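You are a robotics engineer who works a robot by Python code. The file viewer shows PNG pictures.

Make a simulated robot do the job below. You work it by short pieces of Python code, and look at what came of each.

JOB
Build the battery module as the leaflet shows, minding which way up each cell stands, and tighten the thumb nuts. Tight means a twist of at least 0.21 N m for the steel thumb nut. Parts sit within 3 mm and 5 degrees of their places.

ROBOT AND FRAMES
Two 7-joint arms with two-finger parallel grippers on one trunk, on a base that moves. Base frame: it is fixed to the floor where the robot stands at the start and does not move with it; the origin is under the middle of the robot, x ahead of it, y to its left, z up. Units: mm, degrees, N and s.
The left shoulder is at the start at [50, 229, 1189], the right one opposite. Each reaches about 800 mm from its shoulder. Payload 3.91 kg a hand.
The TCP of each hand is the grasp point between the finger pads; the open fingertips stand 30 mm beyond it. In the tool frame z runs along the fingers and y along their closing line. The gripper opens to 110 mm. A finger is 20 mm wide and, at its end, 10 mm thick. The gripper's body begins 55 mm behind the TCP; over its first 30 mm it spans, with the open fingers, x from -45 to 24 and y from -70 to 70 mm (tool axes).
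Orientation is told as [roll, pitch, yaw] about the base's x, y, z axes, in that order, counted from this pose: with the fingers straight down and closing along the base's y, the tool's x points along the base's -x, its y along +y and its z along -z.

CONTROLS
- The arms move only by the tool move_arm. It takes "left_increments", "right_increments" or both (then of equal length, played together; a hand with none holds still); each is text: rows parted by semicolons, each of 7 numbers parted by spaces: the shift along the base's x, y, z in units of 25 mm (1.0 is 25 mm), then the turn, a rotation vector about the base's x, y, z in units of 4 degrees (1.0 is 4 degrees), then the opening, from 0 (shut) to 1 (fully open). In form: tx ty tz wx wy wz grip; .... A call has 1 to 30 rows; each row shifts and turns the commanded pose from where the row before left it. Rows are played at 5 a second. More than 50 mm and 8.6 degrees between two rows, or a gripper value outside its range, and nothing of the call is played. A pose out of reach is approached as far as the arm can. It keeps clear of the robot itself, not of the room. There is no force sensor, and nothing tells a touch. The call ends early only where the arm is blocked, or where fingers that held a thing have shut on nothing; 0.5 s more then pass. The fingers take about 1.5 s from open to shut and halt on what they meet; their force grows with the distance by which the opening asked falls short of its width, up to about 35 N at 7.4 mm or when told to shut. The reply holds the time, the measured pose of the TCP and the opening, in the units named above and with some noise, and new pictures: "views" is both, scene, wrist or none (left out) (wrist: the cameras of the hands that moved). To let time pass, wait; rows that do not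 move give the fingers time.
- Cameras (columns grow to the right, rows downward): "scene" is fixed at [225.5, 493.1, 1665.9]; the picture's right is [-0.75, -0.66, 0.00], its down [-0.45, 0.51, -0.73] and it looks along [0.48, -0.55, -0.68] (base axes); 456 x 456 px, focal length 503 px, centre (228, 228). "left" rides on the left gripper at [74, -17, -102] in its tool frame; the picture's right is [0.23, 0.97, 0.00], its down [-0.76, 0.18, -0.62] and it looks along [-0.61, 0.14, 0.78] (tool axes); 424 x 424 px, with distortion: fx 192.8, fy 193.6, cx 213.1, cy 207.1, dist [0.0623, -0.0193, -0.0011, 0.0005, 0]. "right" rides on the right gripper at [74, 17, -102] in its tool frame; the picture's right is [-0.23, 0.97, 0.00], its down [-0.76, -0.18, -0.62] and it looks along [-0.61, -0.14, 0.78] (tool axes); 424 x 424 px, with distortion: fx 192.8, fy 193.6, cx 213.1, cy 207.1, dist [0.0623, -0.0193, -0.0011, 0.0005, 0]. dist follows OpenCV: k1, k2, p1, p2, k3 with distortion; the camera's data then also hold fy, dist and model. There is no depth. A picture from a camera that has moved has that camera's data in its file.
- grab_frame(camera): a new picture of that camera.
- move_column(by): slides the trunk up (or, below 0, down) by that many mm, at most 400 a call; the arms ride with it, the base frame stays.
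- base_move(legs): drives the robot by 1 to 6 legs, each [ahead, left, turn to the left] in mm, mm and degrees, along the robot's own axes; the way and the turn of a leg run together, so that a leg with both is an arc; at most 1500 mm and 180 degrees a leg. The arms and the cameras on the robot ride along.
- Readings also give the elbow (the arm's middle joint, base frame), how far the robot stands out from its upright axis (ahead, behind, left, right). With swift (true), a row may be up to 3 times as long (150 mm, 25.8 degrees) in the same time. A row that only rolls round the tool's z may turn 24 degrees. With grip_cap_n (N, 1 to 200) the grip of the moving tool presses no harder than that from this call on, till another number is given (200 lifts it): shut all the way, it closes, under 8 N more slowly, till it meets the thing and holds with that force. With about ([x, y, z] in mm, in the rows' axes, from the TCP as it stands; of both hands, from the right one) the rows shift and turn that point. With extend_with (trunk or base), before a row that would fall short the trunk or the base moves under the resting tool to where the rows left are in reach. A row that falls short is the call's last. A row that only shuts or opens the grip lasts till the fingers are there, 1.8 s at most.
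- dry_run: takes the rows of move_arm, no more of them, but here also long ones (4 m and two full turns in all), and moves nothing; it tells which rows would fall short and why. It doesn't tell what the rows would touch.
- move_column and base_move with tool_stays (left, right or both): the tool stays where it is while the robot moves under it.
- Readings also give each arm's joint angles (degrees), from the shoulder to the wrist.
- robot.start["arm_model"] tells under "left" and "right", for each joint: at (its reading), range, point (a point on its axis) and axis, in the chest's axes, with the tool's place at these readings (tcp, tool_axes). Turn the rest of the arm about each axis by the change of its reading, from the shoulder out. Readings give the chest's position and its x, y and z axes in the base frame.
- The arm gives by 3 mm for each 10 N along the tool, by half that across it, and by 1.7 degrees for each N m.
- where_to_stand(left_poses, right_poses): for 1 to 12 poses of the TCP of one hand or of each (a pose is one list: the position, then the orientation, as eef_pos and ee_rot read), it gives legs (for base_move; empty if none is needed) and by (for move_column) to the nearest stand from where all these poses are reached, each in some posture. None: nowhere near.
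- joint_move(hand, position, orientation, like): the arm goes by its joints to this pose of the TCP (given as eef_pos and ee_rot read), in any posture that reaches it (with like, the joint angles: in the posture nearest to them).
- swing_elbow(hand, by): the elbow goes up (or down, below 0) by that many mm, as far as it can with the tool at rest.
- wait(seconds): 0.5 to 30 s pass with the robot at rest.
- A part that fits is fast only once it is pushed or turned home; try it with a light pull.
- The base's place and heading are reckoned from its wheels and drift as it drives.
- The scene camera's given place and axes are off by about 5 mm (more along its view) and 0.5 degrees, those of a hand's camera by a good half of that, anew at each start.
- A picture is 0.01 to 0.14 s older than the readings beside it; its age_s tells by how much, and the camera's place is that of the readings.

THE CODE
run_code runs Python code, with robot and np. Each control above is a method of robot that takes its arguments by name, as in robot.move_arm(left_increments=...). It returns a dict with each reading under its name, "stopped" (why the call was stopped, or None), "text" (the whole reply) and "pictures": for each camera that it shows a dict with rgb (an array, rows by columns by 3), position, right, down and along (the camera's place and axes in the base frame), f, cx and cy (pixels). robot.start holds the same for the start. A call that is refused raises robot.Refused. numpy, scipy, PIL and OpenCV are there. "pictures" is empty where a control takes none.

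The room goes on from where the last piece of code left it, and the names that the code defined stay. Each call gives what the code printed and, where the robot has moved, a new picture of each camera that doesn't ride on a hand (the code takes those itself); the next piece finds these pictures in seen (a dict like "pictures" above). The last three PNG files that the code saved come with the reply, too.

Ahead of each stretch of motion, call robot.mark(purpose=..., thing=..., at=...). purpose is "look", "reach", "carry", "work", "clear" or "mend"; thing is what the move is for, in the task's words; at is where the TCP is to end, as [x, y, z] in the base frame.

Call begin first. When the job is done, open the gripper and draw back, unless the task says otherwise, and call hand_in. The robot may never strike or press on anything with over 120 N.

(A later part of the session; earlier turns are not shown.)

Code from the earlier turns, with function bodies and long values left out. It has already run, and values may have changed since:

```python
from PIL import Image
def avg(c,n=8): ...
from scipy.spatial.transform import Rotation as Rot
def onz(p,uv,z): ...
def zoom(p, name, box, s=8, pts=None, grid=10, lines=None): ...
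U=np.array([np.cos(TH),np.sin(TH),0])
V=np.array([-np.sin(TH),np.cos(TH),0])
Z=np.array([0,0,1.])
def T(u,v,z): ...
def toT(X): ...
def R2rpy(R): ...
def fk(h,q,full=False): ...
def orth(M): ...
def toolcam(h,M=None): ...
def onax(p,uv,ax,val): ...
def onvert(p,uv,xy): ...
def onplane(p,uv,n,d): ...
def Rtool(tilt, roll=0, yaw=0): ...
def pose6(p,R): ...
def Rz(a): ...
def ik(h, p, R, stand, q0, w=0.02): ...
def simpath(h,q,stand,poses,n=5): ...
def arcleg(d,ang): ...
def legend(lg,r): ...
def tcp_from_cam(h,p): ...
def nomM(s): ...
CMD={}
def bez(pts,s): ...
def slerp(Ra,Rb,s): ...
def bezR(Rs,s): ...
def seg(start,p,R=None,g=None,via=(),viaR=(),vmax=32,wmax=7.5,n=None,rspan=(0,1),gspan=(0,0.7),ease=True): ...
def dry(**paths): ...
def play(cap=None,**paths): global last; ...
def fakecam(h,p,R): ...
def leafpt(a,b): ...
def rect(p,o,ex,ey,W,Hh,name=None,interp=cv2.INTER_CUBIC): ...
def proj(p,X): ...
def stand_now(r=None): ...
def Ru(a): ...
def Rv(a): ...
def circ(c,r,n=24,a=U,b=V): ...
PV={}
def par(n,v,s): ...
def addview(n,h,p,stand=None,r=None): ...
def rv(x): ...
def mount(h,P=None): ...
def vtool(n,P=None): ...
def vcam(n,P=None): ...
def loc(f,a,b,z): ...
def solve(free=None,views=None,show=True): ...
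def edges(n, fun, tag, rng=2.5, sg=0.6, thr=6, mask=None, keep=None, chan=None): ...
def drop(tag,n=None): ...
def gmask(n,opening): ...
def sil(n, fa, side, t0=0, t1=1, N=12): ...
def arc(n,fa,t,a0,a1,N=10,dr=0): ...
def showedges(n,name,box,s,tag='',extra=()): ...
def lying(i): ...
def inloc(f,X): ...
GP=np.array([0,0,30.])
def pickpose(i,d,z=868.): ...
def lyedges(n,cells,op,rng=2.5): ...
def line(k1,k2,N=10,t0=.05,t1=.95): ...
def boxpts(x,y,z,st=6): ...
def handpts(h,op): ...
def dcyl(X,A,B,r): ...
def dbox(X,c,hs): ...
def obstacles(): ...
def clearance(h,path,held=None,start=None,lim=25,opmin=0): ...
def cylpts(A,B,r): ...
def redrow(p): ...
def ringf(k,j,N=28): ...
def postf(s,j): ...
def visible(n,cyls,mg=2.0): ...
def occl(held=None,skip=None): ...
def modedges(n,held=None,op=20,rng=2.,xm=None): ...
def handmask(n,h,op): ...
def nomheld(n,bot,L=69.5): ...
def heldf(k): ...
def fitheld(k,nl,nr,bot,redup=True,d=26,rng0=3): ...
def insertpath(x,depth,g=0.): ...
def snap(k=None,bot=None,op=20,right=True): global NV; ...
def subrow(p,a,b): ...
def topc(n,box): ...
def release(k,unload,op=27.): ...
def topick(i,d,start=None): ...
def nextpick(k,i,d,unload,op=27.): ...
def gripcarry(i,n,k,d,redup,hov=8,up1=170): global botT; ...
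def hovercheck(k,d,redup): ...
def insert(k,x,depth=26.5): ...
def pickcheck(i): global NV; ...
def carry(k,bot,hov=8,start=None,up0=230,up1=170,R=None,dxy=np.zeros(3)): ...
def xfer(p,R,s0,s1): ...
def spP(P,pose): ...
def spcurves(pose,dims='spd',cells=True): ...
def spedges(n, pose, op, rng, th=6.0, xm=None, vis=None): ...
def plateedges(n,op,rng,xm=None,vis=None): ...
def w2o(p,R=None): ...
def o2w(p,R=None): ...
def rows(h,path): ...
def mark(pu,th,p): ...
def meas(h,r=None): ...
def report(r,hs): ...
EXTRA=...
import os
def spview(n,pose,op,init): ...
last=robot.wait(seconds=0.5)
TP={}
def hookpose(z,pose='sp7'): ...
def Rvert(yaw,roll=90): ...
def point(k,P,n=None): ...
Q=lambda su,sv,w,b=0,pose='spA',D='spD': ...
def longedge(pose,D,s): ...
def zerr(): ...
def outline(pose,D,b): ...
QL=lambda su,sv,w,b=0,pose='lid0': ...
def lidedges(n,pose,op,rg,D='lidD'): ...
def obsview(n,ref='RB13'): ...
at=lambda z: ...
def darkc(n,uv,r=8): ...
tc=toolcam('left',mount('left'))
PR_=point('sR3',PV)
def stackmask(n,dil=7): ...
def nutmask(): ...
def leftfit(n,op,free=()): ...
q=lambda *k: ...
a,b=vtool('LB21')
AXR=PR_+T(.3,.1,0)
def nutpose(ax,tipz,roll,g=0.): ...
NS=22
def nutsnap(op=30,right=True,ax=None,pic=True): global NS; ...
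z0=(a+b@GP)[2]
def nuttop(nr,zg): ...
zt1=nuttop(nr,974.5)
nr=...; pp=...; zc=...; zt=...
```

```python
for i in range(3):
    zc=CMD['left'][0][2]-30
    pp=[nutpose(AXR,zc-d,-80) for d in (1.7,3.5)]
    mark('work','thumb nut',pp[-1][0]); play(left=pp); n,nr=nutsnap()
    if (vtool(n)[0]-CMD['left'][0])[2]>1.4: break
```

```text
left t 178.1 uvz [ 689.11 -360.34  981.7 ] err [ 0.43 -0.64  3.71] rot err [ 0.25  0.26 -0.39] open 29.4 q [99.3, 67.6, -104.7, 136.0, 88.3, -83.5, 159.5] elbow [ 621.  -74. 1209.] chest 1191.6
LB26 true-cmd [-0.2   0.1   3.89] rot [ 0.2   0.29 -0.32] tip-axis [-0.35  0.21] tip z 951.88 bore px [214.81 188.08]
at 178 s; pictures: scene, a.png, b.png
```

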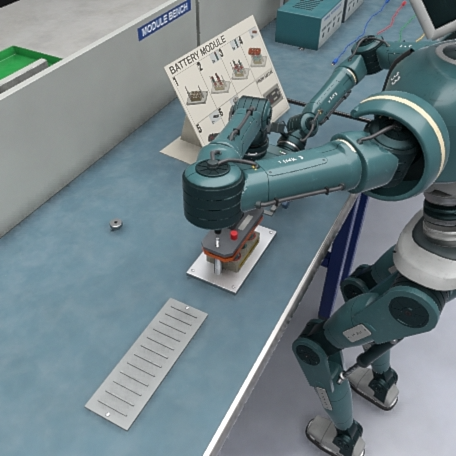

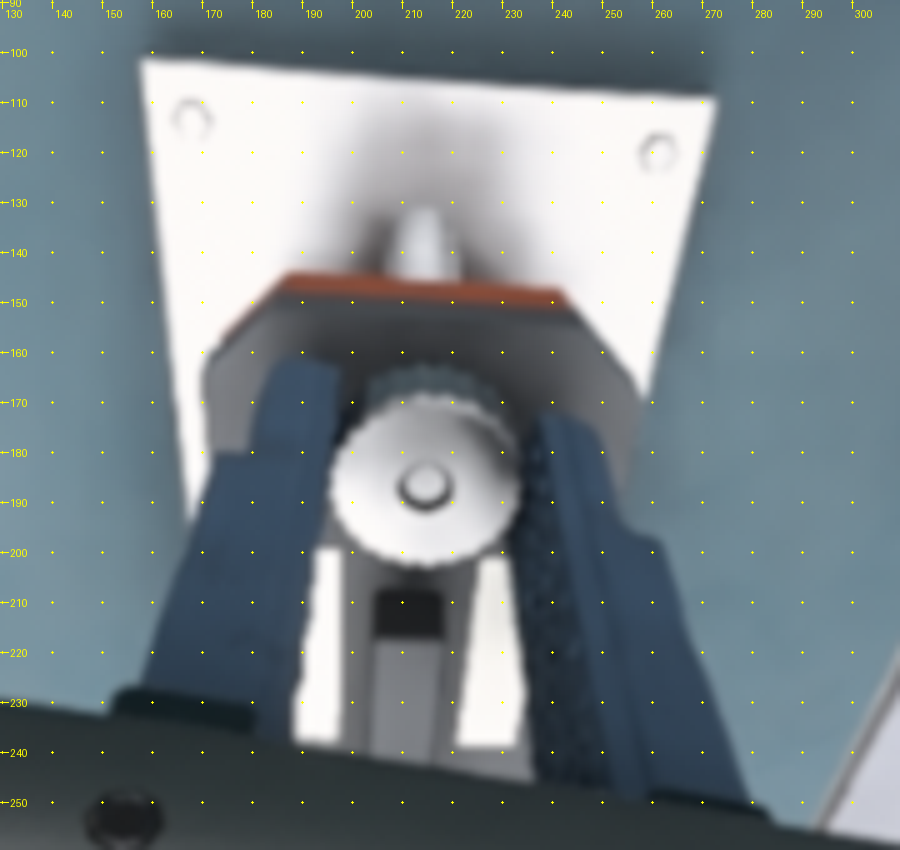

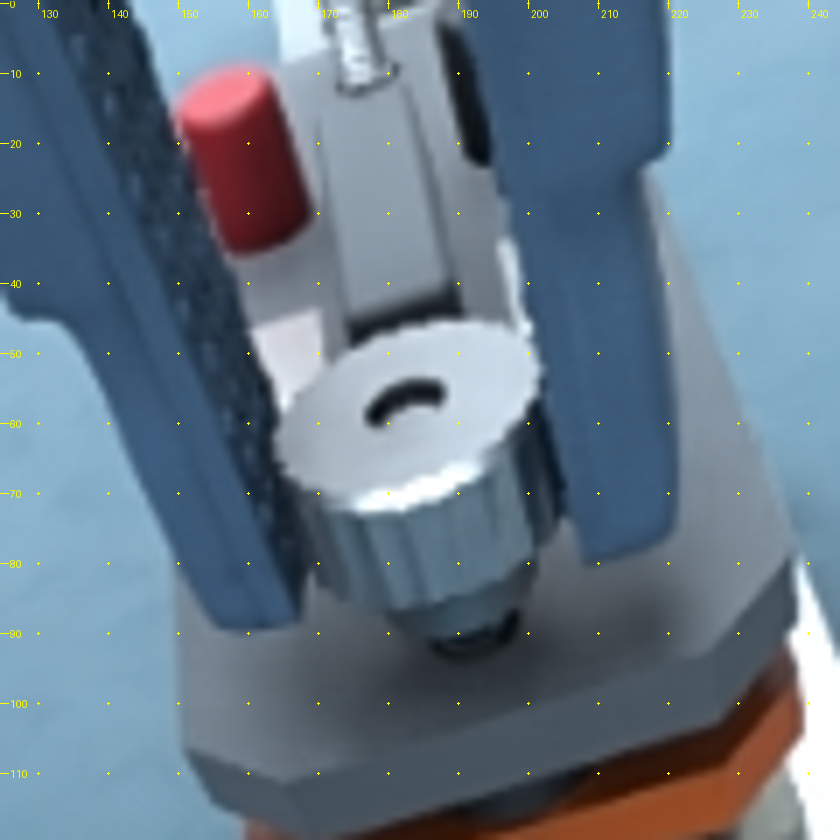

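```python
ROLL=-80.
def rollpath(ax,z,r0,r1,g,step=23.5):
    n=int(np.ceil(abs(r1-r0)/step)); return [nutpose(ax,z,r,g) for r in np.linspace(r0,r1,n+1)[1:]]
def nutf(ax): return lambda P:(np.array([ax[0],ax[1],P['nt'][0]-10])+U*P['nt'][1],np.array([ax[0],ax[1],P['nt'][0]])+U*P['nt'][1],14.)
zc=CMD['left'][0][2]-30
pp=rollpath(AXR,zc,ROLL,246,0.)
clearance('left',pp,opmin=30,lim=30)
if 'every row' in dry(left=pp)['text']:
    mark('work','thumb nut',pp[-1][0]); play(left=pp,cap=22); ROLL=246.
    n,nr=nutsnap()
```

```text
rows 14 {('fing', 'postR'): (10.8, 5), ('fing', 'FR'): (14.9, 10), ('fing', 'BR'): (14.8, 11), ('fing', 'spacer'): (21.7, 13), ('fing', 'lid'): (6.0, 13)}
{'left': 14} every row is in reach
left t 181.4 uvz [ 688.9  -359.47  979.9 ] err [0.23 0.24 1.91] rot err [ 0.27  0.12 -0.29] open 29.2 q [98.3, 67.6, -104.8, 136.1, 87.1, -83.1, -166.2] elbow [ 621.  -74. 1209.] chest 1194.5
LB27 true-cmd [-0.19  0.01  2.37] rot [ 0.25  0.16 -0.12] tip-axis [-0.28  0.14] tip z 950.36 bore px [214.47 187.35]
at 181 s; pictures: scene, a.png, b.png
```

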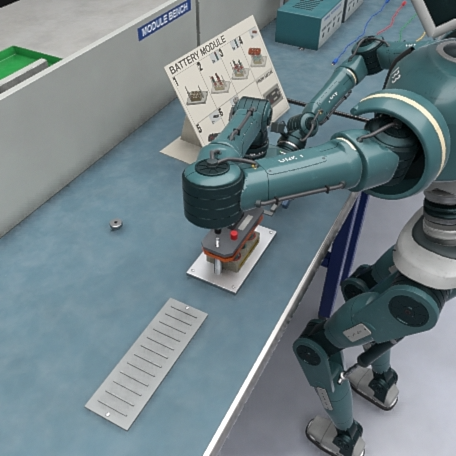

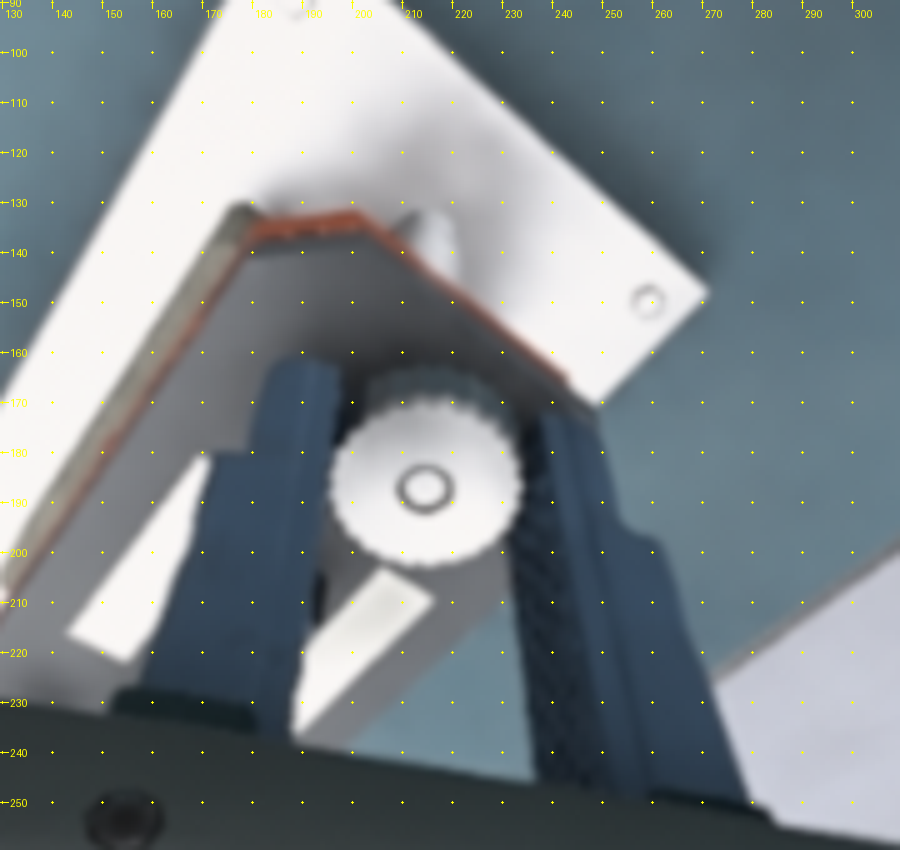

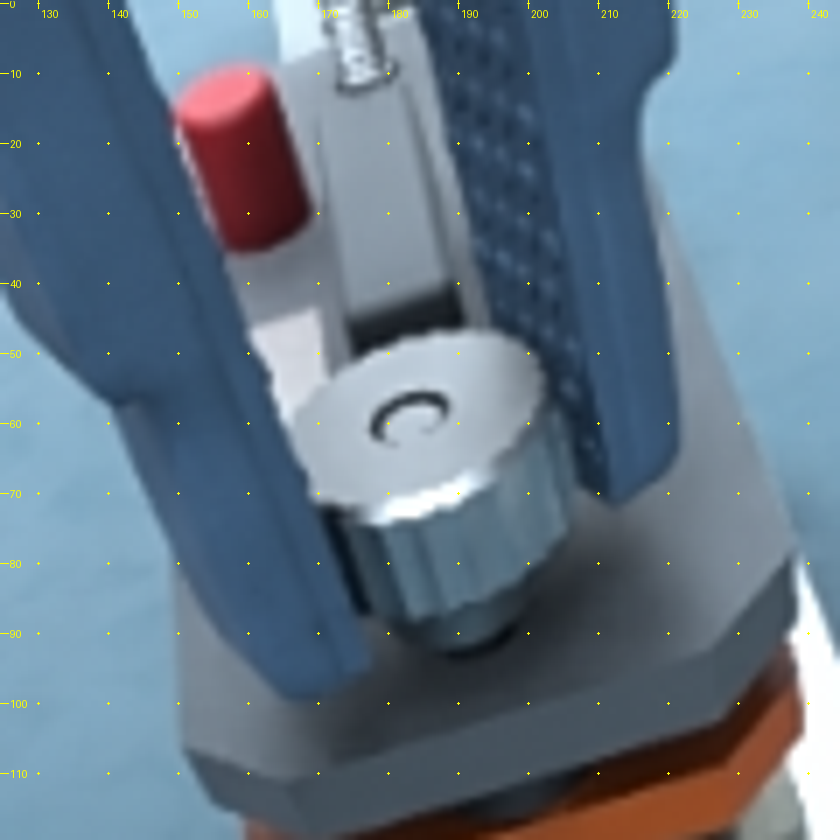

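```python
ims=[]
for nr_,z in (('RB22',975.44),('RB24',968.66),('RB27',963.3)):
    X=np.array([AXR[0],AXR[1],z])+U*.4; c=vcam(nr_)
    half=lambda zz,r:[X-Z*zz+r*(np.cos(t)*U-np.sin(t)*V) for t in np.linspace(0,np.pi,16)]
    u0,v0=np.round(proj(c,X-Z*8)[0]).astype(int)
    zoom(c,'t.png',(u0-28,v0-32,u0+28,v0+32),9,lines=[proj(c,l) for l in (circ(X,13.5),half(10,14.7),half(16,9.5))],grid=0); ims.append(np.array(Image.open('t.png')))
os.remove('t.png'); Image.fromarray(np.concatenate(ims,1)).save('a.png')
```

```text
at 181 s; pictures: a.png
```

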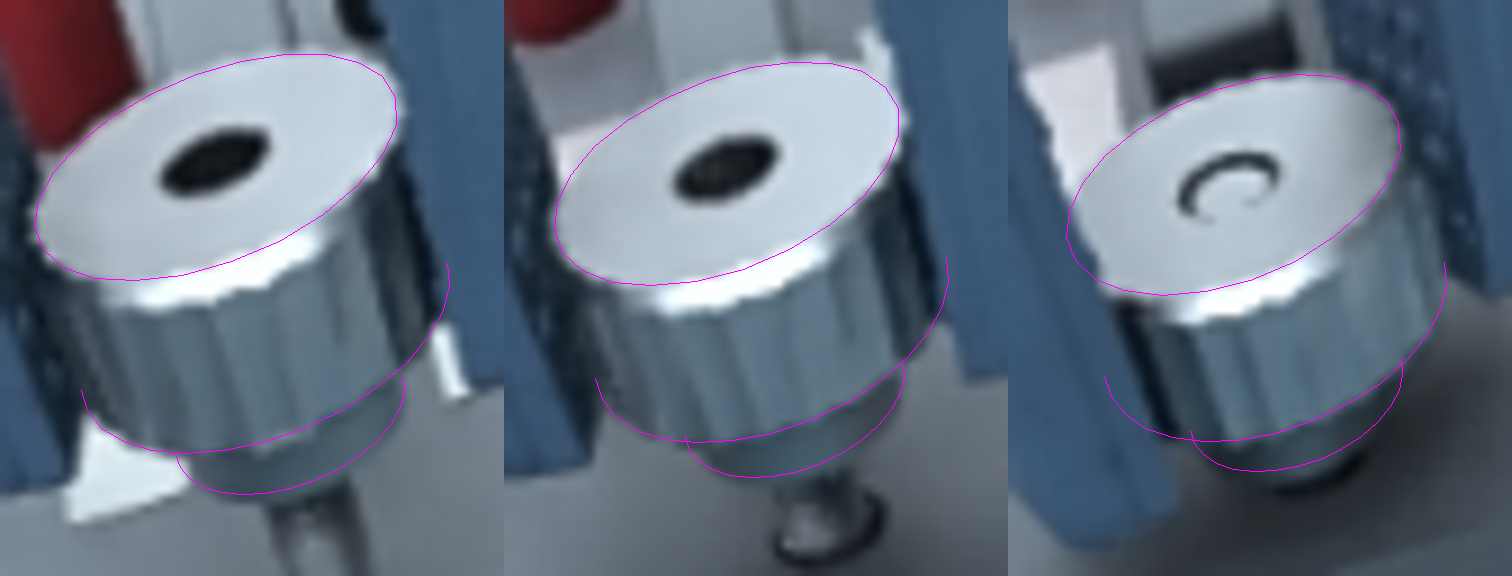

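```python
def nutz(nr,zg):
    par('nt',[zg,.4],[3,.5]); an=np.radians(np.linspace(35,145,16))[:,None]
    f=lambda P:np.array([AXR[0],AXR[1],P['nt'][0]])+U*P['nt'][1]+13.5*(np.cos(an)*U+np.sin(an)*V)
    for rg in (3,1.5): drop('nut'); edges(nr,f,'nut',rg,thr=8); solve(['nt'],[nr],show=False)
    print(nr,'nut top',PV['nt']); return PV['nt'][0]
nutz('RB26',964.6); zt=nutz('RB27',963.3)
def stroke(ax,z,r0,r1,op=36.):
    global ROLL
    pp=[nutpose(ax,CMD['left'][0][2]-30,ROLL,op)]
    if abs(CMD['left'][0][2]-30-z)>.01: pp.append(nutpose(ax,z,ROLL,op))
    pp+=rollpath(ax,z,ROLL,r0,op,23.8)+[nutpose(ax,z,r0,0.)]
    mark('reach','thumb nut',pp[-1][0]); play(left=pp); ROLL=r0
    if last['stopped'] or not 27<last['left_opening']<32: return False
    return turn(ax,r1)
def turn(ax,r1,step=23.8):
    global ROLL
    pp=rollpath(ax,CMD['left'][0][2]-30,ROLL,r1,0.,step); mark('work','thumb nut',pp[-1][0]); play(left=pp); ROLL=r1
    return not last['stopped']
for i in range(2):
    if not stroke(AXR,zc,-85,246): break
    n,nr=nutsnap(); zt=nutz(nr,zt-1.3)
```

```text
RB26 nut top [964.42   0.1 ]
RB27 nut top [963.4    0.21]
left t 185.6 uvz [ 687.91 -359.34  977.9 ] err [-0.77  0.37 -0.09] rot err [ 0.04  0.4  -0.09] open 29.4 q [99.8, 67.7, -106.0, 136.0, 88.0, -82.7, 164.6] elbow [ 622.  -76. 1207.] chest 1189.3
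left t 188.9 uvz [ 689.14 -358.5   977.6 ] err [ 0.46  1.21 -0.39] rot err [ 0.15  0.4  -0.49] open 29.3 q [102.3, 67.3, -107.9, 136.0, 88.9, -82.5, -166.6] elbow [ 624.  -76. 1208.] chest 1185.8
LB28 true-cmd [-0.03  0.11 -0.83] rot [ 0.11  0.37 -0.35] tip-axis [-0.22  0.17] tip z 947.17 bore px [214.27 186.84]
RB28 nut top [962.14   0.23]
left t 193.2 uvz [ 689.58 -359.22  977.8 ] err [ 0.91  0.48 -0.19] rot err [ 0.04  0.4  -0.39] open 29.3 q [102.0, 67.6, -106.2, 136.1, 89.8, -83.3, 164.3] elbow [ 623.  -76. 1205.] chest 1180.8
left t 196.5 uvz [ 689.17 -358.82  977.8 ] err [ 0.49  0.89 -0.19] rot err [ 0.29  0.34 -0.39] open 29.0 q [103.2, 67.4, -107.4, 136.1, 90.1, -83.1, -166.7] elbow [ 620.  -79. 1204.] chest 1179.3
LB29 true-cmd [ 0.   -0.11 -0.9 ] rot [ 0.15  0.34 -0.29] tip-axis [-0.18 -0.03] tip z 947.09 bore px [214.13 186.37]
RB29 nut top [961.05   0.14]
at 196 s; pictures: scene, a.png, b.png
```

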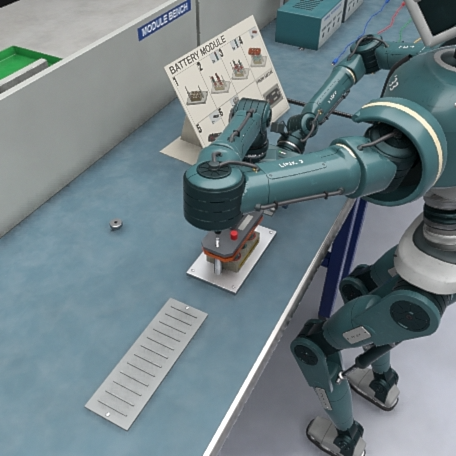

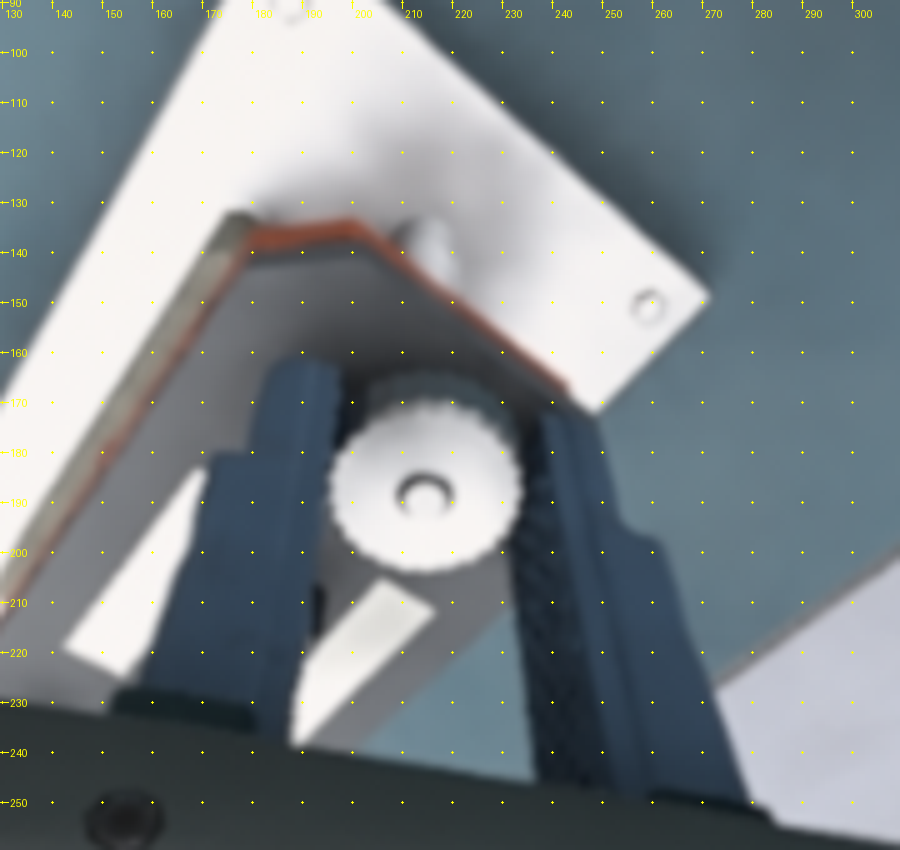

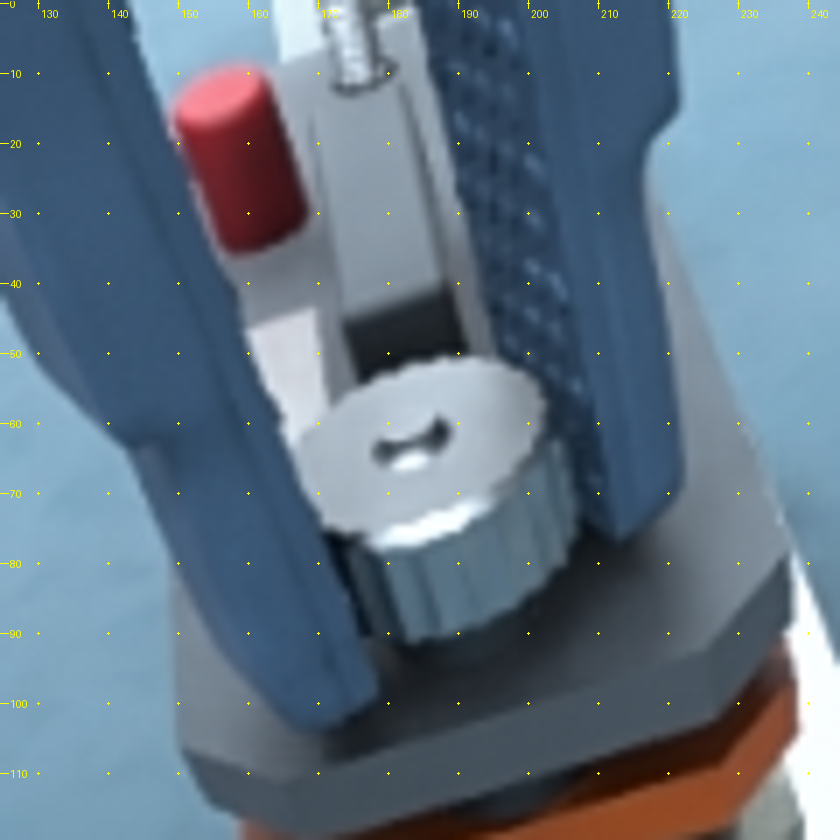

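```python
def lag(n): return toT(np.degrees(Rot.from_matrix(vtool(n)[1]@CMD['left'][1].T).as_rotvec()))[2]
for i in range(2):
    if not stroke(AXR,zc,-85,246): break
    n,nr=nutsnap(); z2=nutz(nr,zt-1.1); d=zt-z2; zt=z2
    if lag(n)>0.05 or d<.8: break
```

```text
left t 200.8 uvz [ 687.43 -359.63  977.5 ] err [-1.25  0.08 -0.49] rot err [ 0.04  0.4  -0.29] open 29.2 q [100.9, 67.7, -105.4, 136.1, 89.4, -83.6, 164.3] elbow [ 618.  -73. 1205.] chest 1182.2
left t 204.1 uvz [ 689.48 -358.79  976.6 ] err [ 0.8   0.92 -1.39] rot err [ 0.42  0.29 -0.59] open 28.9 q [101.4, 67.5, -105.8, 136.2, 89.4, -83.6, -166.7] elbow [ 619.  -80. 1205.] chest 1181.6
LB30 true-cmd [-0.07  0.01 -0.59] rot [ 0.22  0.32 -0.46] tip-axis [-0.24  0.12] tip z 947.4 bore px [214.03 185.68]
RB30 nut top [959.95   0.18]
left t 208.8 uvz [ 688.71 -359.43  978.9 ] err [0.03 0.28 0.91] rot err [ 0.33  0.27 -0.29] open 29.0 q [100.7, 67.5, -104.7, 136.2, 89.6, -84.2, 164.6] elbow [ 620.  -79. 1201.] chest 1181.3
left t 212.1 uvz [ 689.24 -359.35  978.5 ] err [0.57 0.36 0.51] rot err [ 0.19  0.3  -0.39] open 29.0 q [101.9, 67.5, -106.2, 136.0, 89.8, -83.4, -166.8] elbow [ 618.  -76. 1204.] chest 1181.8
LB31 true-cmd [-0.1  -0.33  0.08] rot [ 0.07  0.36 -0.27] tip-axis [-0.29 -0.3 ] tip z 948.07 bore px [213.79 185.31]
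RB31 nut top [959.52   0.19]
at 212 s; pictures: scene, a.png, b.png
```

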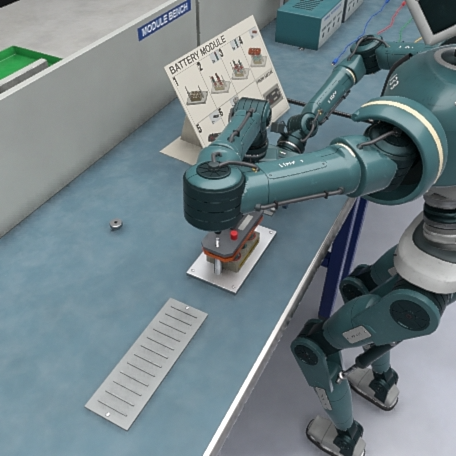

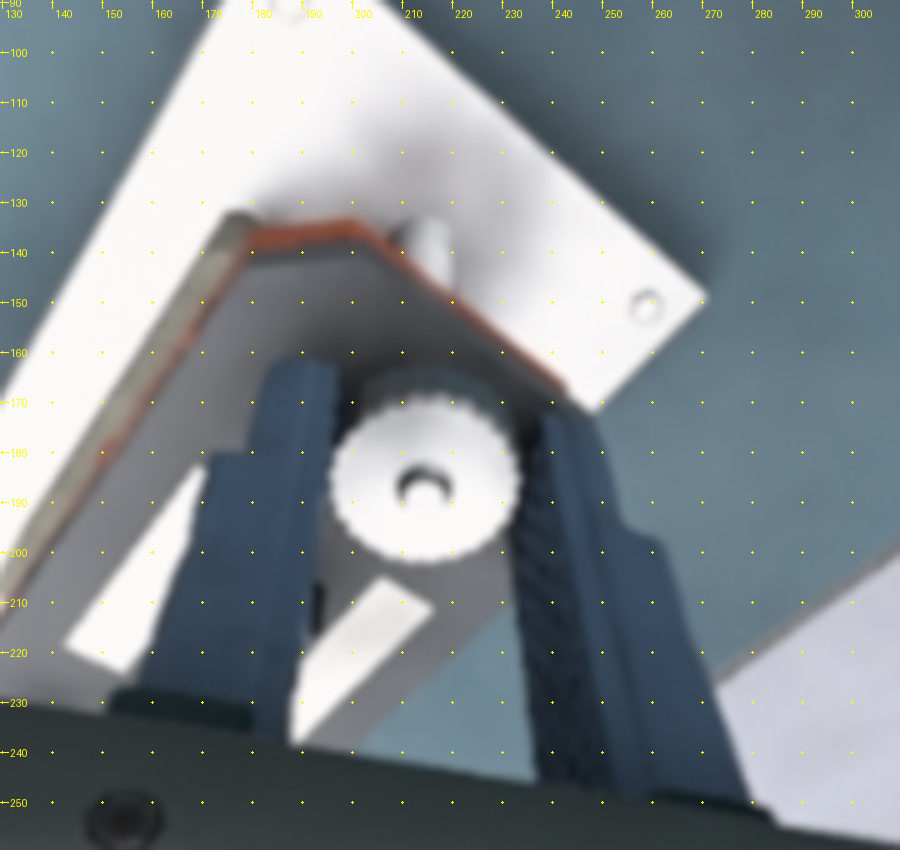

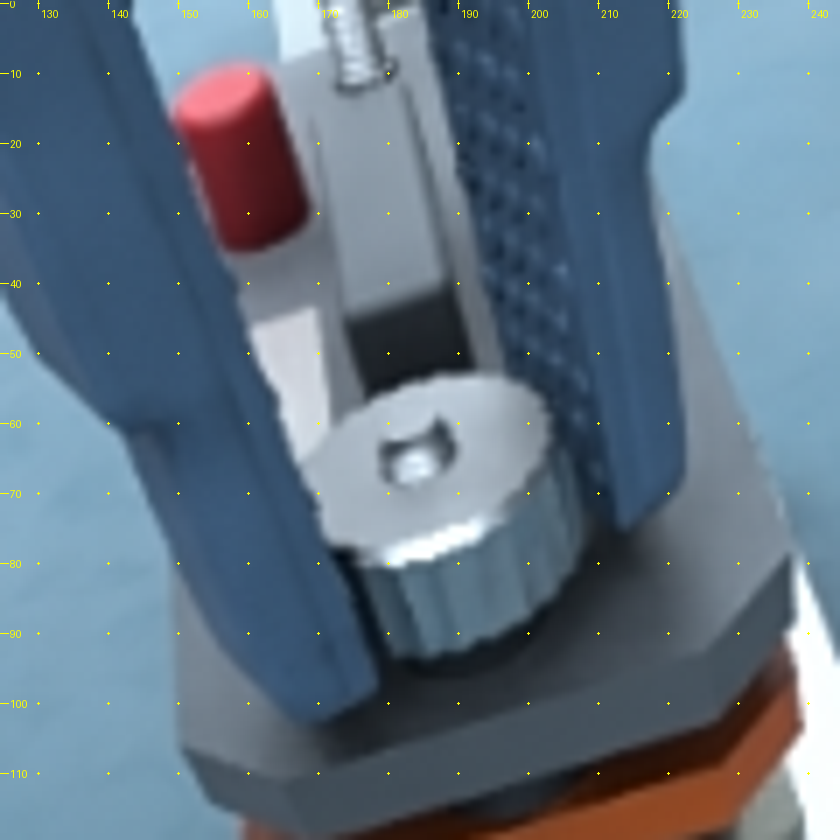

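```python
pp=[nutpose(AXR,zc,ROLL,36.)]+rollpath(AXR,zc,ROLL,199,36.,23.8)+[nutpose(AXR,zc,199,0.)]
mark('reach','thumb nut',pp[-1][0]); play(left=pp,cap=200); ROLL=199.
seq=[nutsnap(pic=False)]
for r1 in (202,214,246):
    turn(AXR,r1,8); seq.append(nutsnap(pic=False))
nutz(seq[-1][1],959.5)
ims=[]
for nr_ in ['RB31']+[s[1] for s in seq]:
    zoom(vcam(nr_),'t.png',(162,48,214,100),7,grid=10); ims.append(np.array(Image.open('t.png')))
os.remove('t.png'); Image.fromarray(np.concatenate(ims,1)).save('a.png')
```

```text
left t 213.8 uvz [ 690.24 -359.48  978.5 ] err [1.56 0.22 0.51] rot err [-0.06  0.13  0.01] open 28.2 q [100.1, 67.9, -105.1, 136.0, 88.6, -83.3, -119.5] elbow [ 617.  -76. 1202.] chest 1184.4
LB32 true-cmd [ 1.25 -0.03  0.34] rot [-0.24  0.1   0.03] tip-axis [ 1.2  -0.15] tip z 948.33 bore px [214.24 185.89]
left t 214.4 uvz [ 690.43 -359.53  978.5 ] err [1.76 0.18 0.51] rot err [-0.06  0.13  0.71] open 28.2 q [100.0, 67.8, -105.0, 136.0, 88.6, -83.3, -121.7] elbow [ 617.  -76. 1202.] chest 1184.4
LB33 true-cmd [ 1.2  -0.17  0.12] rot [-0.19  0.08  0.86] tip-axis [ 1.16 -0.27] tip z 948.11 bore px [214.37 186.13]
left t 215.3 uvz [ 690.15 -359.87  978.5 ] err [ 1.47 -0.16  0.51] rot err [-0.03  0.14  0.31] open 29.1 q [99.5, 67.7, -104.5, 136.0, 88.5, -83.5, -134.0] elbow [ 619.  -75. 1203.] chest 1184.4
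LB34 true-cmd [ 1.16 -0.78  0.37] rot [-0.07  0.09  0.42] tip-axis [ 1.12 -0.82] tip z 948.37 bore px [214.27 185.91]
left t 216.5 uvz [ 688.15 -358.78  978.2 ] err [-0.53  0.93  0.21] rot err [-0.03  0.31  0.11] open 29.2 q [100.0, 67.8, -105.3, 136.1, 88.6, -83.2, -166.3] elbow [ 620.  -76. 1208.] chest 1187.0
LB35 true-cmd [-0.12 -0.07  0.52] rot [-0.14  0.26  0.19] tip-axis [-0.26 -0.15] tip z 948.52 bore px [213.84 185.11]
RB35 nut top [959.39   0.14]
at 216 s; pictures: scene, a.png
```

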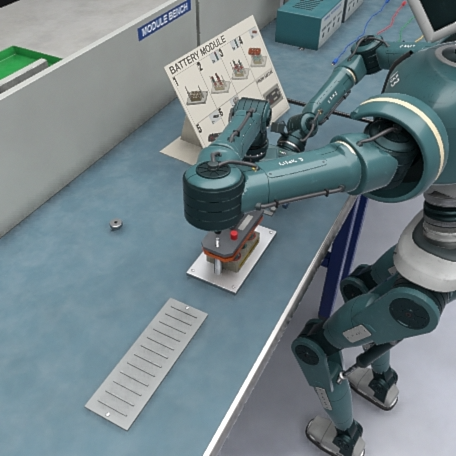

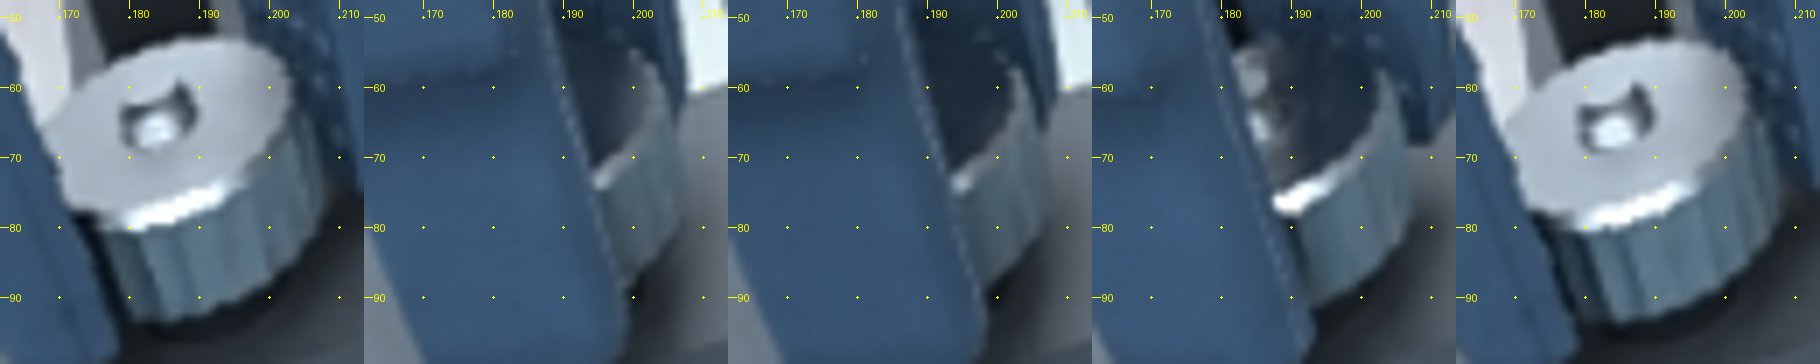

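```python
rl=[nutpose(AXR,zc,246,38.),nutpose(AXR,zc+9,246,38.),nutpose(AXR,zc+26,240,38.)]
EXTRA['nutR']=lambda X:dcyl(X,AXR-Z*21,AXR-Z*3,15)
RG=Rtool(0,62); NL_=TP['nutL']; p=np.array([NL_[0],NL_[1],880])-RG@GP
pp=seg(rl[-1],p,RG,g=42.,via=[rl[-1][0]+T(25,10,50),p+T(-25,-10,110)],viaR=[Rtool(0,151)],vmax=28,wmax=8.5,gspan=(.0,.3))
clearance('left',pp,start=rl[-1],lim=40)
mark('clear','thumb nut',rl[-1][0]); play(left=rl)
if 'every row' in dry(left=pp)['text']:
    mark('reach','thumb nut',p); play(left=pp)
    addview('LB40','left',avg('left',16),'stB',last); addview('RB40','right',avg('right',10),'stB',last); obsview('RB40'); nutz('RB40',959.4)
    zoom(vcam('LB40'),'a.png',(170,130,270,220),7); zoom(vcam('RB40'),'b.png',(135,0,245,135),7)
    c=vcam('LB40'); uv=darkc('LB40',proj(c,NL_)[0]); print(uv,toT(onz(c,uv,869.2)),toT(NL_))
```

```text
rows 22 {('fing', 'postR'): (20.4, 0), ('fing', 'lid'): (25.9, 0), ('fing', 'nutR'): (16.9, 0), ('fing', 'nutL'): (13.6, 21), ('fing', 'table'): (28.0, 21)}
left t 217.7 uvz [ 687.76 -358.68 1005.7 ] err [-0.92  1.03  1.71] rot err [ 0.04  0.14 -0.19] open 38.2 q [103.1, 68.2, -102.2, 136.2, 93.5, -86.5, -161.0] elbow [ 619.  -74. 1212.] chest 1186.9
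{'left': 22} every row is in reach
left t 222.6 uvz [ 976.38 -237.98  911.1 ] err [ 1.18 -0.15  1.1 ] rot err [-0.27  0.08 -0.29] open 42.1 q [88.3, 46.0, -105.8, 55.1, 99.1, -75.4, -42.4] elbow [ 699. -165. 1175.] chest 1185.5
RB40 nut top [959.38   0.17]
[214.43 169.34] [ 975.12 -237.03  869.2 ] [ 975.2  -237.83  869.1 ]
at 223 s; pictures: scene, a.png, b.png
```

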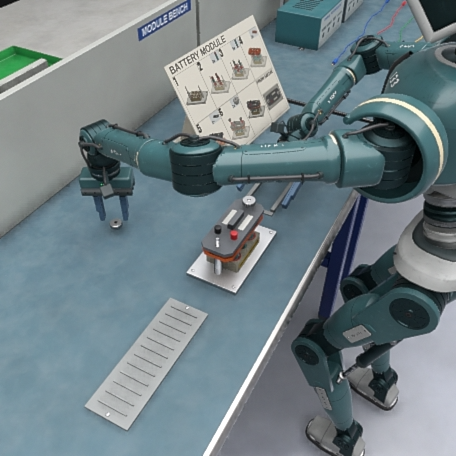

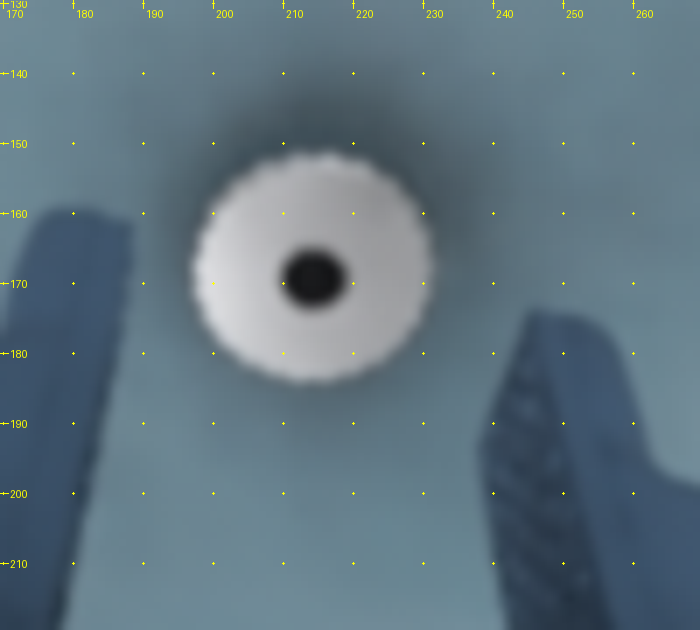

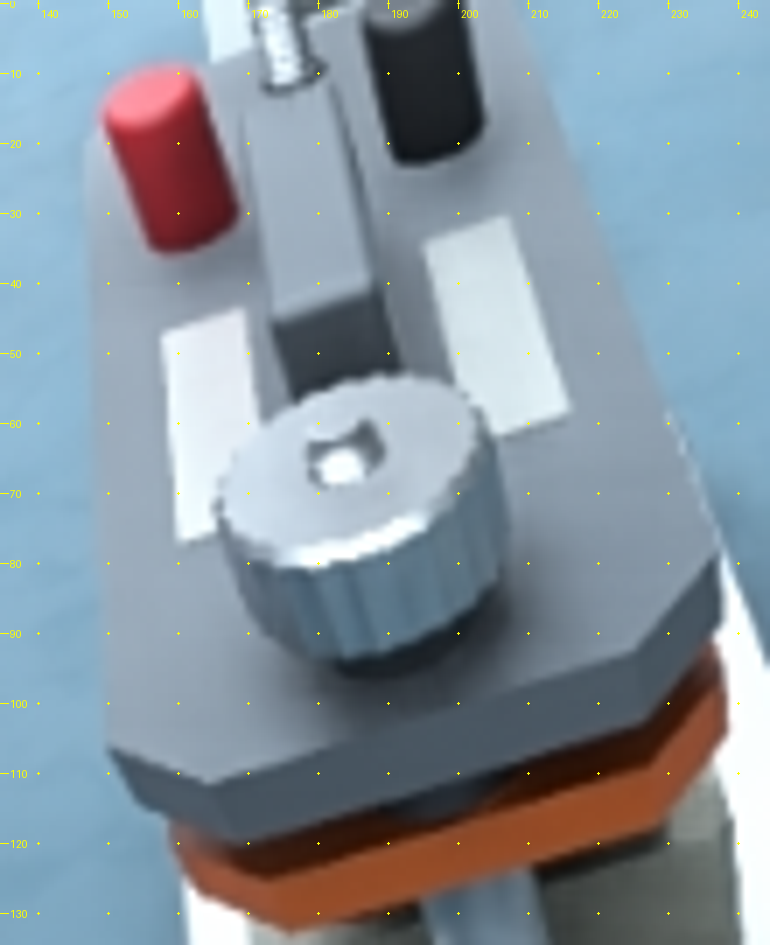

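```python
a,b=vtool('LB40'); CMD['left'][0]=a.copy(); NZ=869.2
p=onz(c,uv,NZ)-Z*12.6-RG@GP; print(toT(p-a))
mark('reach','thumb nut',p); play(left=[[p+Z*17,RG,42.],[p+Z*9,RG,42.],[p+Z*3,RG,42.],[p,RG,42.]])
addview('LB41','left',avg('left',20),'stB',last); uv2=darkc('LB41',(214.6,187),9); a,b=vtool('LB41')
e_=(onz(vcam('LB41'),uv2,NZ)-a)@b; e2=onax(tc,uv2,2,17.4); print(uv2,e_,e2); e_=(e_+e2)/2
p=CMD['left'][0]+RG@[e_[0]-.2,e_[1],0]; mark('reach','thumb nut',p); play(left=[[p,RG,38.],[p,RG,0.]])
EXTRA.pop('nutL'); AXL=point('sL3',PV)+T(.2,0,0)
R0n=Rtool(0,-112); p=AXL+Z*11.5-R0n@GP; s0=CMD['left'][0]
pc=seg(CMD['left'],p,R0n,via=[s0+T(0,0,150),p+T(60,0,45),p+Z*40],viaR=[Rtool(0,-25)],vmax=24,wmax=8.5,rspan=(.06,.92))
clearance('left',pc,cylpts(np.array([0,0,18.]),np.array([0,0,36.]),15),opmin=30,lim=25)
if 27.5<last['left_opening']<32 and 'every row' in dry(left=pc)['text']:
    mark('carry','thumb nut',p); play(left=pc); ROLL=-112.; print([l for l in last['text'].split('\n') if 'allow' in l])
    NS=42; n,nr=nutsnap(ax=AXL,right=False); ul=darkc(n,(214.6,187),8); print('nut in tool',onax(tc,ul,2,17.4))
    showedges(n,'a.png',(110,70,330,260),5,'',extra=[circ(AXL-Z*20.8,5.5)])
```

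```text
[ -1.16   1.08 -24.84]
left t 223.8 uvz [ 975.52 -237.26  886.2 ] err [ 0.4  -0.23 -0.4 ] rot err [-0.09 -0.05 -0.39] open 42.1 q [85.1, 45.3, -105.3, 53.3, 98.8, -72.9, -43.5] elbow [ 698. -169. 1161.] chest 1185.5
[213.5  187.95] [-0.56 -0.65 17.42] [-0.55 -0.65 17.4 ]
left t 224.8 uvz [ 974.99 -237.34  886.3 ] err [ 0.08  0.67 -0.3 ] rot err [-0.14  0.04  0.01] open 28.8 q [85.2, 45.3, -105.3, 53.7, 98.7, -72.9, -42.6] elbow [ 698. -169. 1161.] chest 1185.5
rows 24 {('fing', 'table'): (10.4, 0), ('held', 'table'): (4.4, 0), ('held', 'postL'): (12.1, 23), ('fing', 'postL'): (15.9, 23), ('fing', 'lid'): (20.0, 23), ('held', 'lid'): (22.1, 23)}
{'left': 24} every row is in reach
left t 230.1 uvz [ 689.64 -215.78 1002.4 ] err [-0.5  -0.68 -1.63] rot err [ 0.    0.   -0.29] open 28.8 q [110.9, 98.0, -107.7, 133.0, 89.9, -94.2, 159.0] elbow [ 476.  -18. 1174.] chest 1185.0
["left joints allow a turn about the tool's z of: [330.0, -10.0]"]
LB42 true-cmd [-0.61 -0.89 -1.25] rot [-0.05 -0.02 -0.23] tip-axis [-0.6  -0.91] tip z 972.77 bore px [214.63 187.48]
nut in tool [ 0.04  0.07 17.4 ]
at 230 s; pictures: scene, a.png
```

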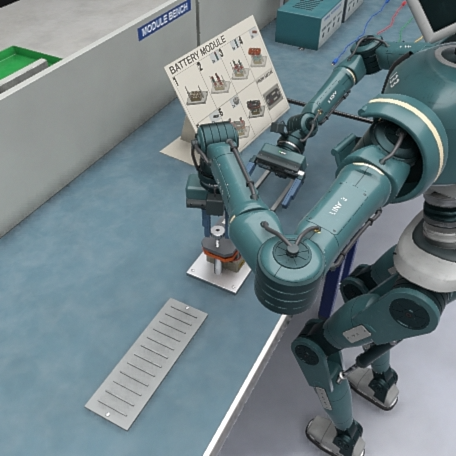

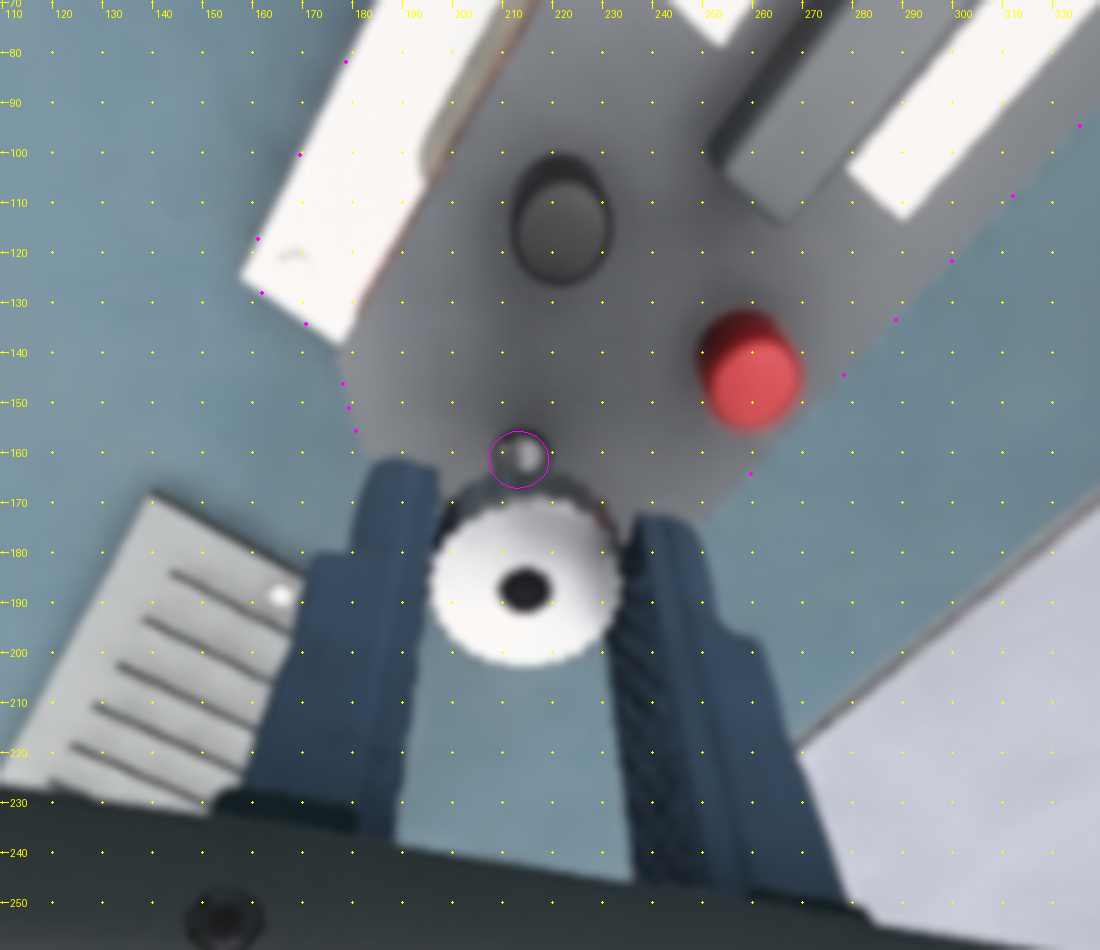

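```python
CMD['left'][0]=vtool(n)[0].copy()
mark('carry','thumb nut',nutpose(AXL,949,ROLL)[0]); play(left=[nutpose(AXL,z,ROLL) for z in (970,967.5,965,962)])
if zerr()<2.5:
    play(left=[nutpose(AXL,z,ROLL) for z in (958,954,951,948.6)],cap=22); n,nr=nutsnap(ax=AXL,right=False)
    tz=(vtool(n)[0]+vtool(n)[1]@GP)[2]
    pp=rollpath(AXL,948.6,ROLL,213,0.); clearance('left',pp,opmin=35,lim=12)
    if 950.3<tz<953.5 and 'every row' in dry(left=pp)['text']:
        turn(AXL,213); n,nr=nutsnap(ax=AXL,right=False)
SS=[avg('scene',3)]; zoom(SS[-1],'b.png',(195,215,245,265),14)
```

```text
left t 231.1 uvz [ 690.03 -215.46  992.8 ] err [-0.12 -0.36  0.8 ] rot err [ 0.    0.   -0.29] open 28.8 q [109.4, 98.1, -108.8, 132.9, 88.3, -92.2, 158.6] elbow [ 472.  -15. 1171.] chest 1185.0
left t 232.2 uvz [ 691.13 -214.29  981.4 ] err [0.99 0.81 2.8 ] rot err [ 0.04 -0.09 -0.39] open 29.1 q [107.9, 98.1, -109.9, 132.7, 86.8, -90.1, 158.5] elbow [ 472.  -15. 1171.] chest 1185.3
LB43 true-cmd [-0.13  0.1   2.4 ] rot [-0.01 -0.01 -0.32] tip-axis [-0.13  0.09] tip z 951.0 bore px [214.7  189.35]
rows 14 {('fing', 'lid'): (3.7, 4)}
{'left': 14} every row is in reach
left t 235.5 uvz [ 690.36 -214.93  979.4 ] err [0.22 0.18 0.8 ] rot err [-0.22  0.03 -0.49] open 28.8 q [103.6, 98.0, -106.2, 132.5, 87.1, -89.1, -166.9] elbow [ 476.  -18. 1176.] chest 1185.3
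LB44 true-cmd [0.33 0.12 1.27] rot [-0.37  0.1  -0.34] tip-axis [ 0.28 -0.07] tip z 949.87 bore px [214.55 188.12]
at 235 s; pictures: scene, a.png, b.png
```

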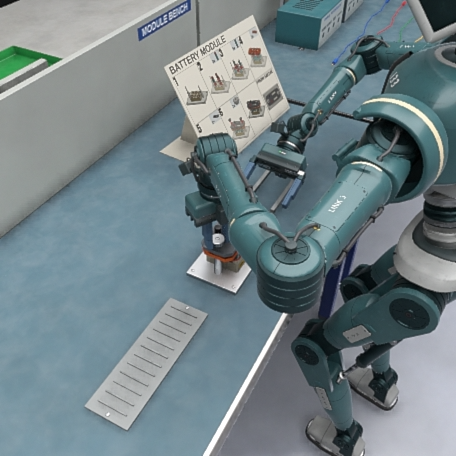

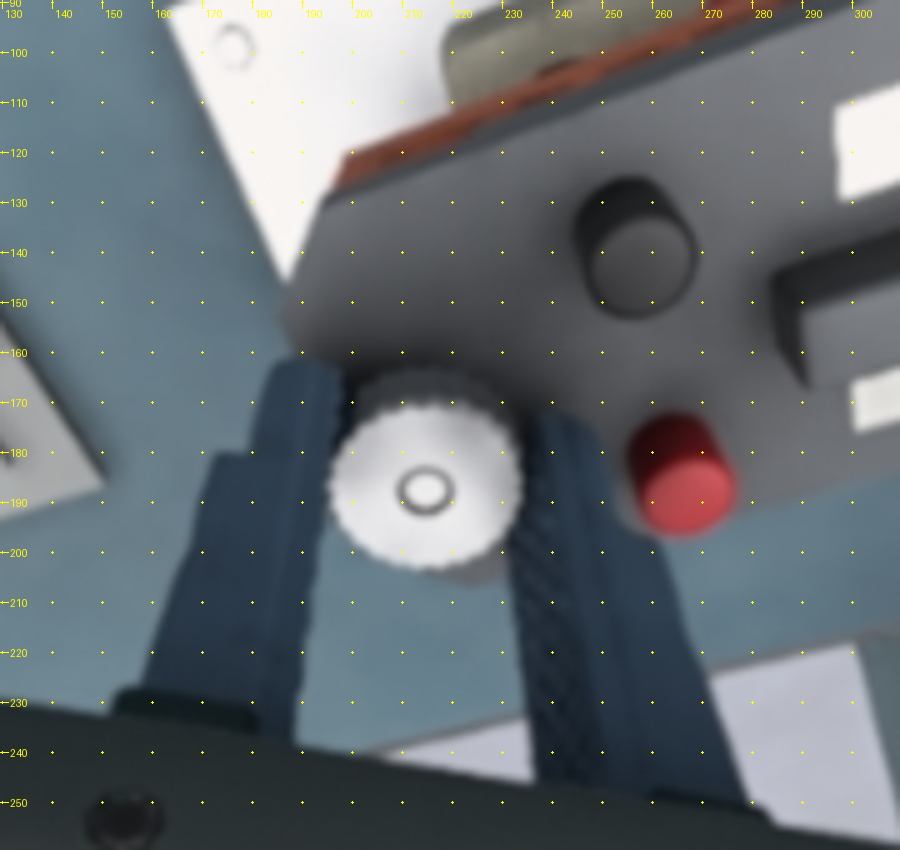

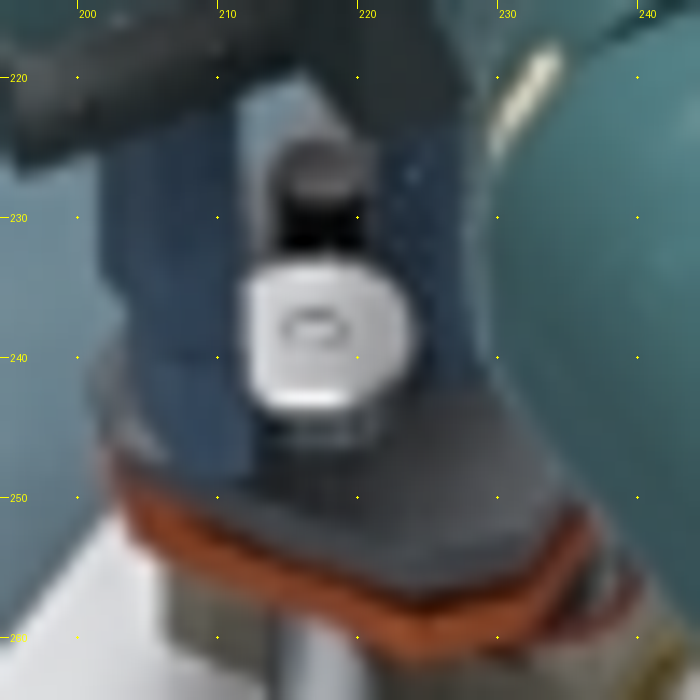

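```python
zc=948.2
def nutzL(n,ax,zg):
    par('nt',[zg,0],[3,.01]); o=vcam(n)['position']; w=(ax-o)*[1,1,0]; w/=np.linalg.norm(w); an=np.radians(np.linspace(-50,50,14))[:,None]
    f=lambda P:np.array([ax[0],ax[1],P['nt'][0]])+13.5*(np.cos(an)*w+np.sin(an)*np.cross(Z,w))
    for rg in (3,1.5): drop('nut'); edges(n,f,'nut',rg,thr=8); solve(['nt'],[n],show=False)
    return round(PV['nt'][0],2)
print('right nut by left camera',[nutzL(k,AXR,962) for k in ('LB26','LB27','LB28','LB29','LB30','LB31','LB35')],'left',[nutzL(k,AXL,964) for k in ('LB43','LB44')])
for i in range(3):
    if not stroke(AXL,zc,-117,213,35.): break
    n,nr=nutsnap(ax=AXL,right=False); print('top',nutzL(n,AXL,962))
    if lag(n)>0.1: break
```

```text
right nut by left camera [np.float64(965.21), np.float64(963.88), np.float64(962.68), np.float64(961.77), np.float64(960.8), np.float64(960.31), np.float64(960.77)] left [np.float64(964.48), np.float64(963.25)]
left t 240.0 uvz [ 689.89 -213.89  978.4 ] err [-0.26  1.21  0.2 ] rot err [0.27 0.14 0.01] open 28.8 q [104.1, 97.6, -106.5, 132.7, 86.9, -89.7, 164.1] elbow [ 475.  -15. 1172.] chest 1183.3
left t 243.3 uvz [ 690.21 -213.86  976.1 ] err [ 0.06  1.24 -2.1 ] rot err [ 0.14  0.39 -0.39] open 28.4 q [103.6, 97.7, -106.6, 132.6, 86.8, -89.3, -166.4] elbow [ 477.  -12. 1176.] chest 1184.8
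LB45 true-cmd [-0.37  0.67 -1.02] rot [-0.04  0.38 -0.23] tip-axis [-0.57  0.65] tip z 947.18 bore px [214.81 186.49]
top 961.85
left t 247.5 uvz [ 691.09 -212.74  976.7 ] err [ 0.95  2.37 -1.5 ] rot err [-0.36  0.27  0.01] open 28.3 q [107.9, 98.3, -110.5, 132.5, 86.7, -89.7, 163.5] elbow [ 474.  -15. 1171.] chest 1185.6
left t 250.8 uvz [ 689.83 -214.59  977.8 ] err [-0.32  0.51 -0.4 ] rot err [-0.11  0.19 -0.19] open 28.4 q [104.2, 98.1, -106.9, 132.8, 86.8, -89.3, -166.4] elbow [ 474.  -14. 1174.] chest 1183.9
LB46 true-cmd [-0.51  0.61 -0.88] rot [-0.17  0.23 -0.14] tip-axis [-0.64  0.52] tip z 947.32 bore px [215.05 184.68]
top 960.99
left t 255.1 uvz [ 690.1  -215.17  977.9 ] err [-0.05 -0.07 -0.3 ] rot err [0.09 0.27 0.01] open 28.5 q [102.8, 97.7, -105.4, 132.6, 87.1, -89.4, 163.9] elbow [ 473.  -13. 1177.] chest 1183.7
left t 258.4 uvz [ 689.27 -215.18  977.8 ] err [-0.87 -0.08 -0.4 ] rot err [ 0.19  0.47 -0.39] open 28.4 q [97.7, 97.5, -100.8, 132.6, 87.4, -88.7, -166.3] elbow [ 477.  -14. 1176.] chest 1182.8
LB47 true-cmd [-0.39 -0.03 -0.77] rot [ 0.16  0.43 -0.2 ] tip-axis [-0.61  0.05] tip z 947.43 bore px [214.86 184.44]
top 960.07
at 258 s; pictures: scene, a.png
```

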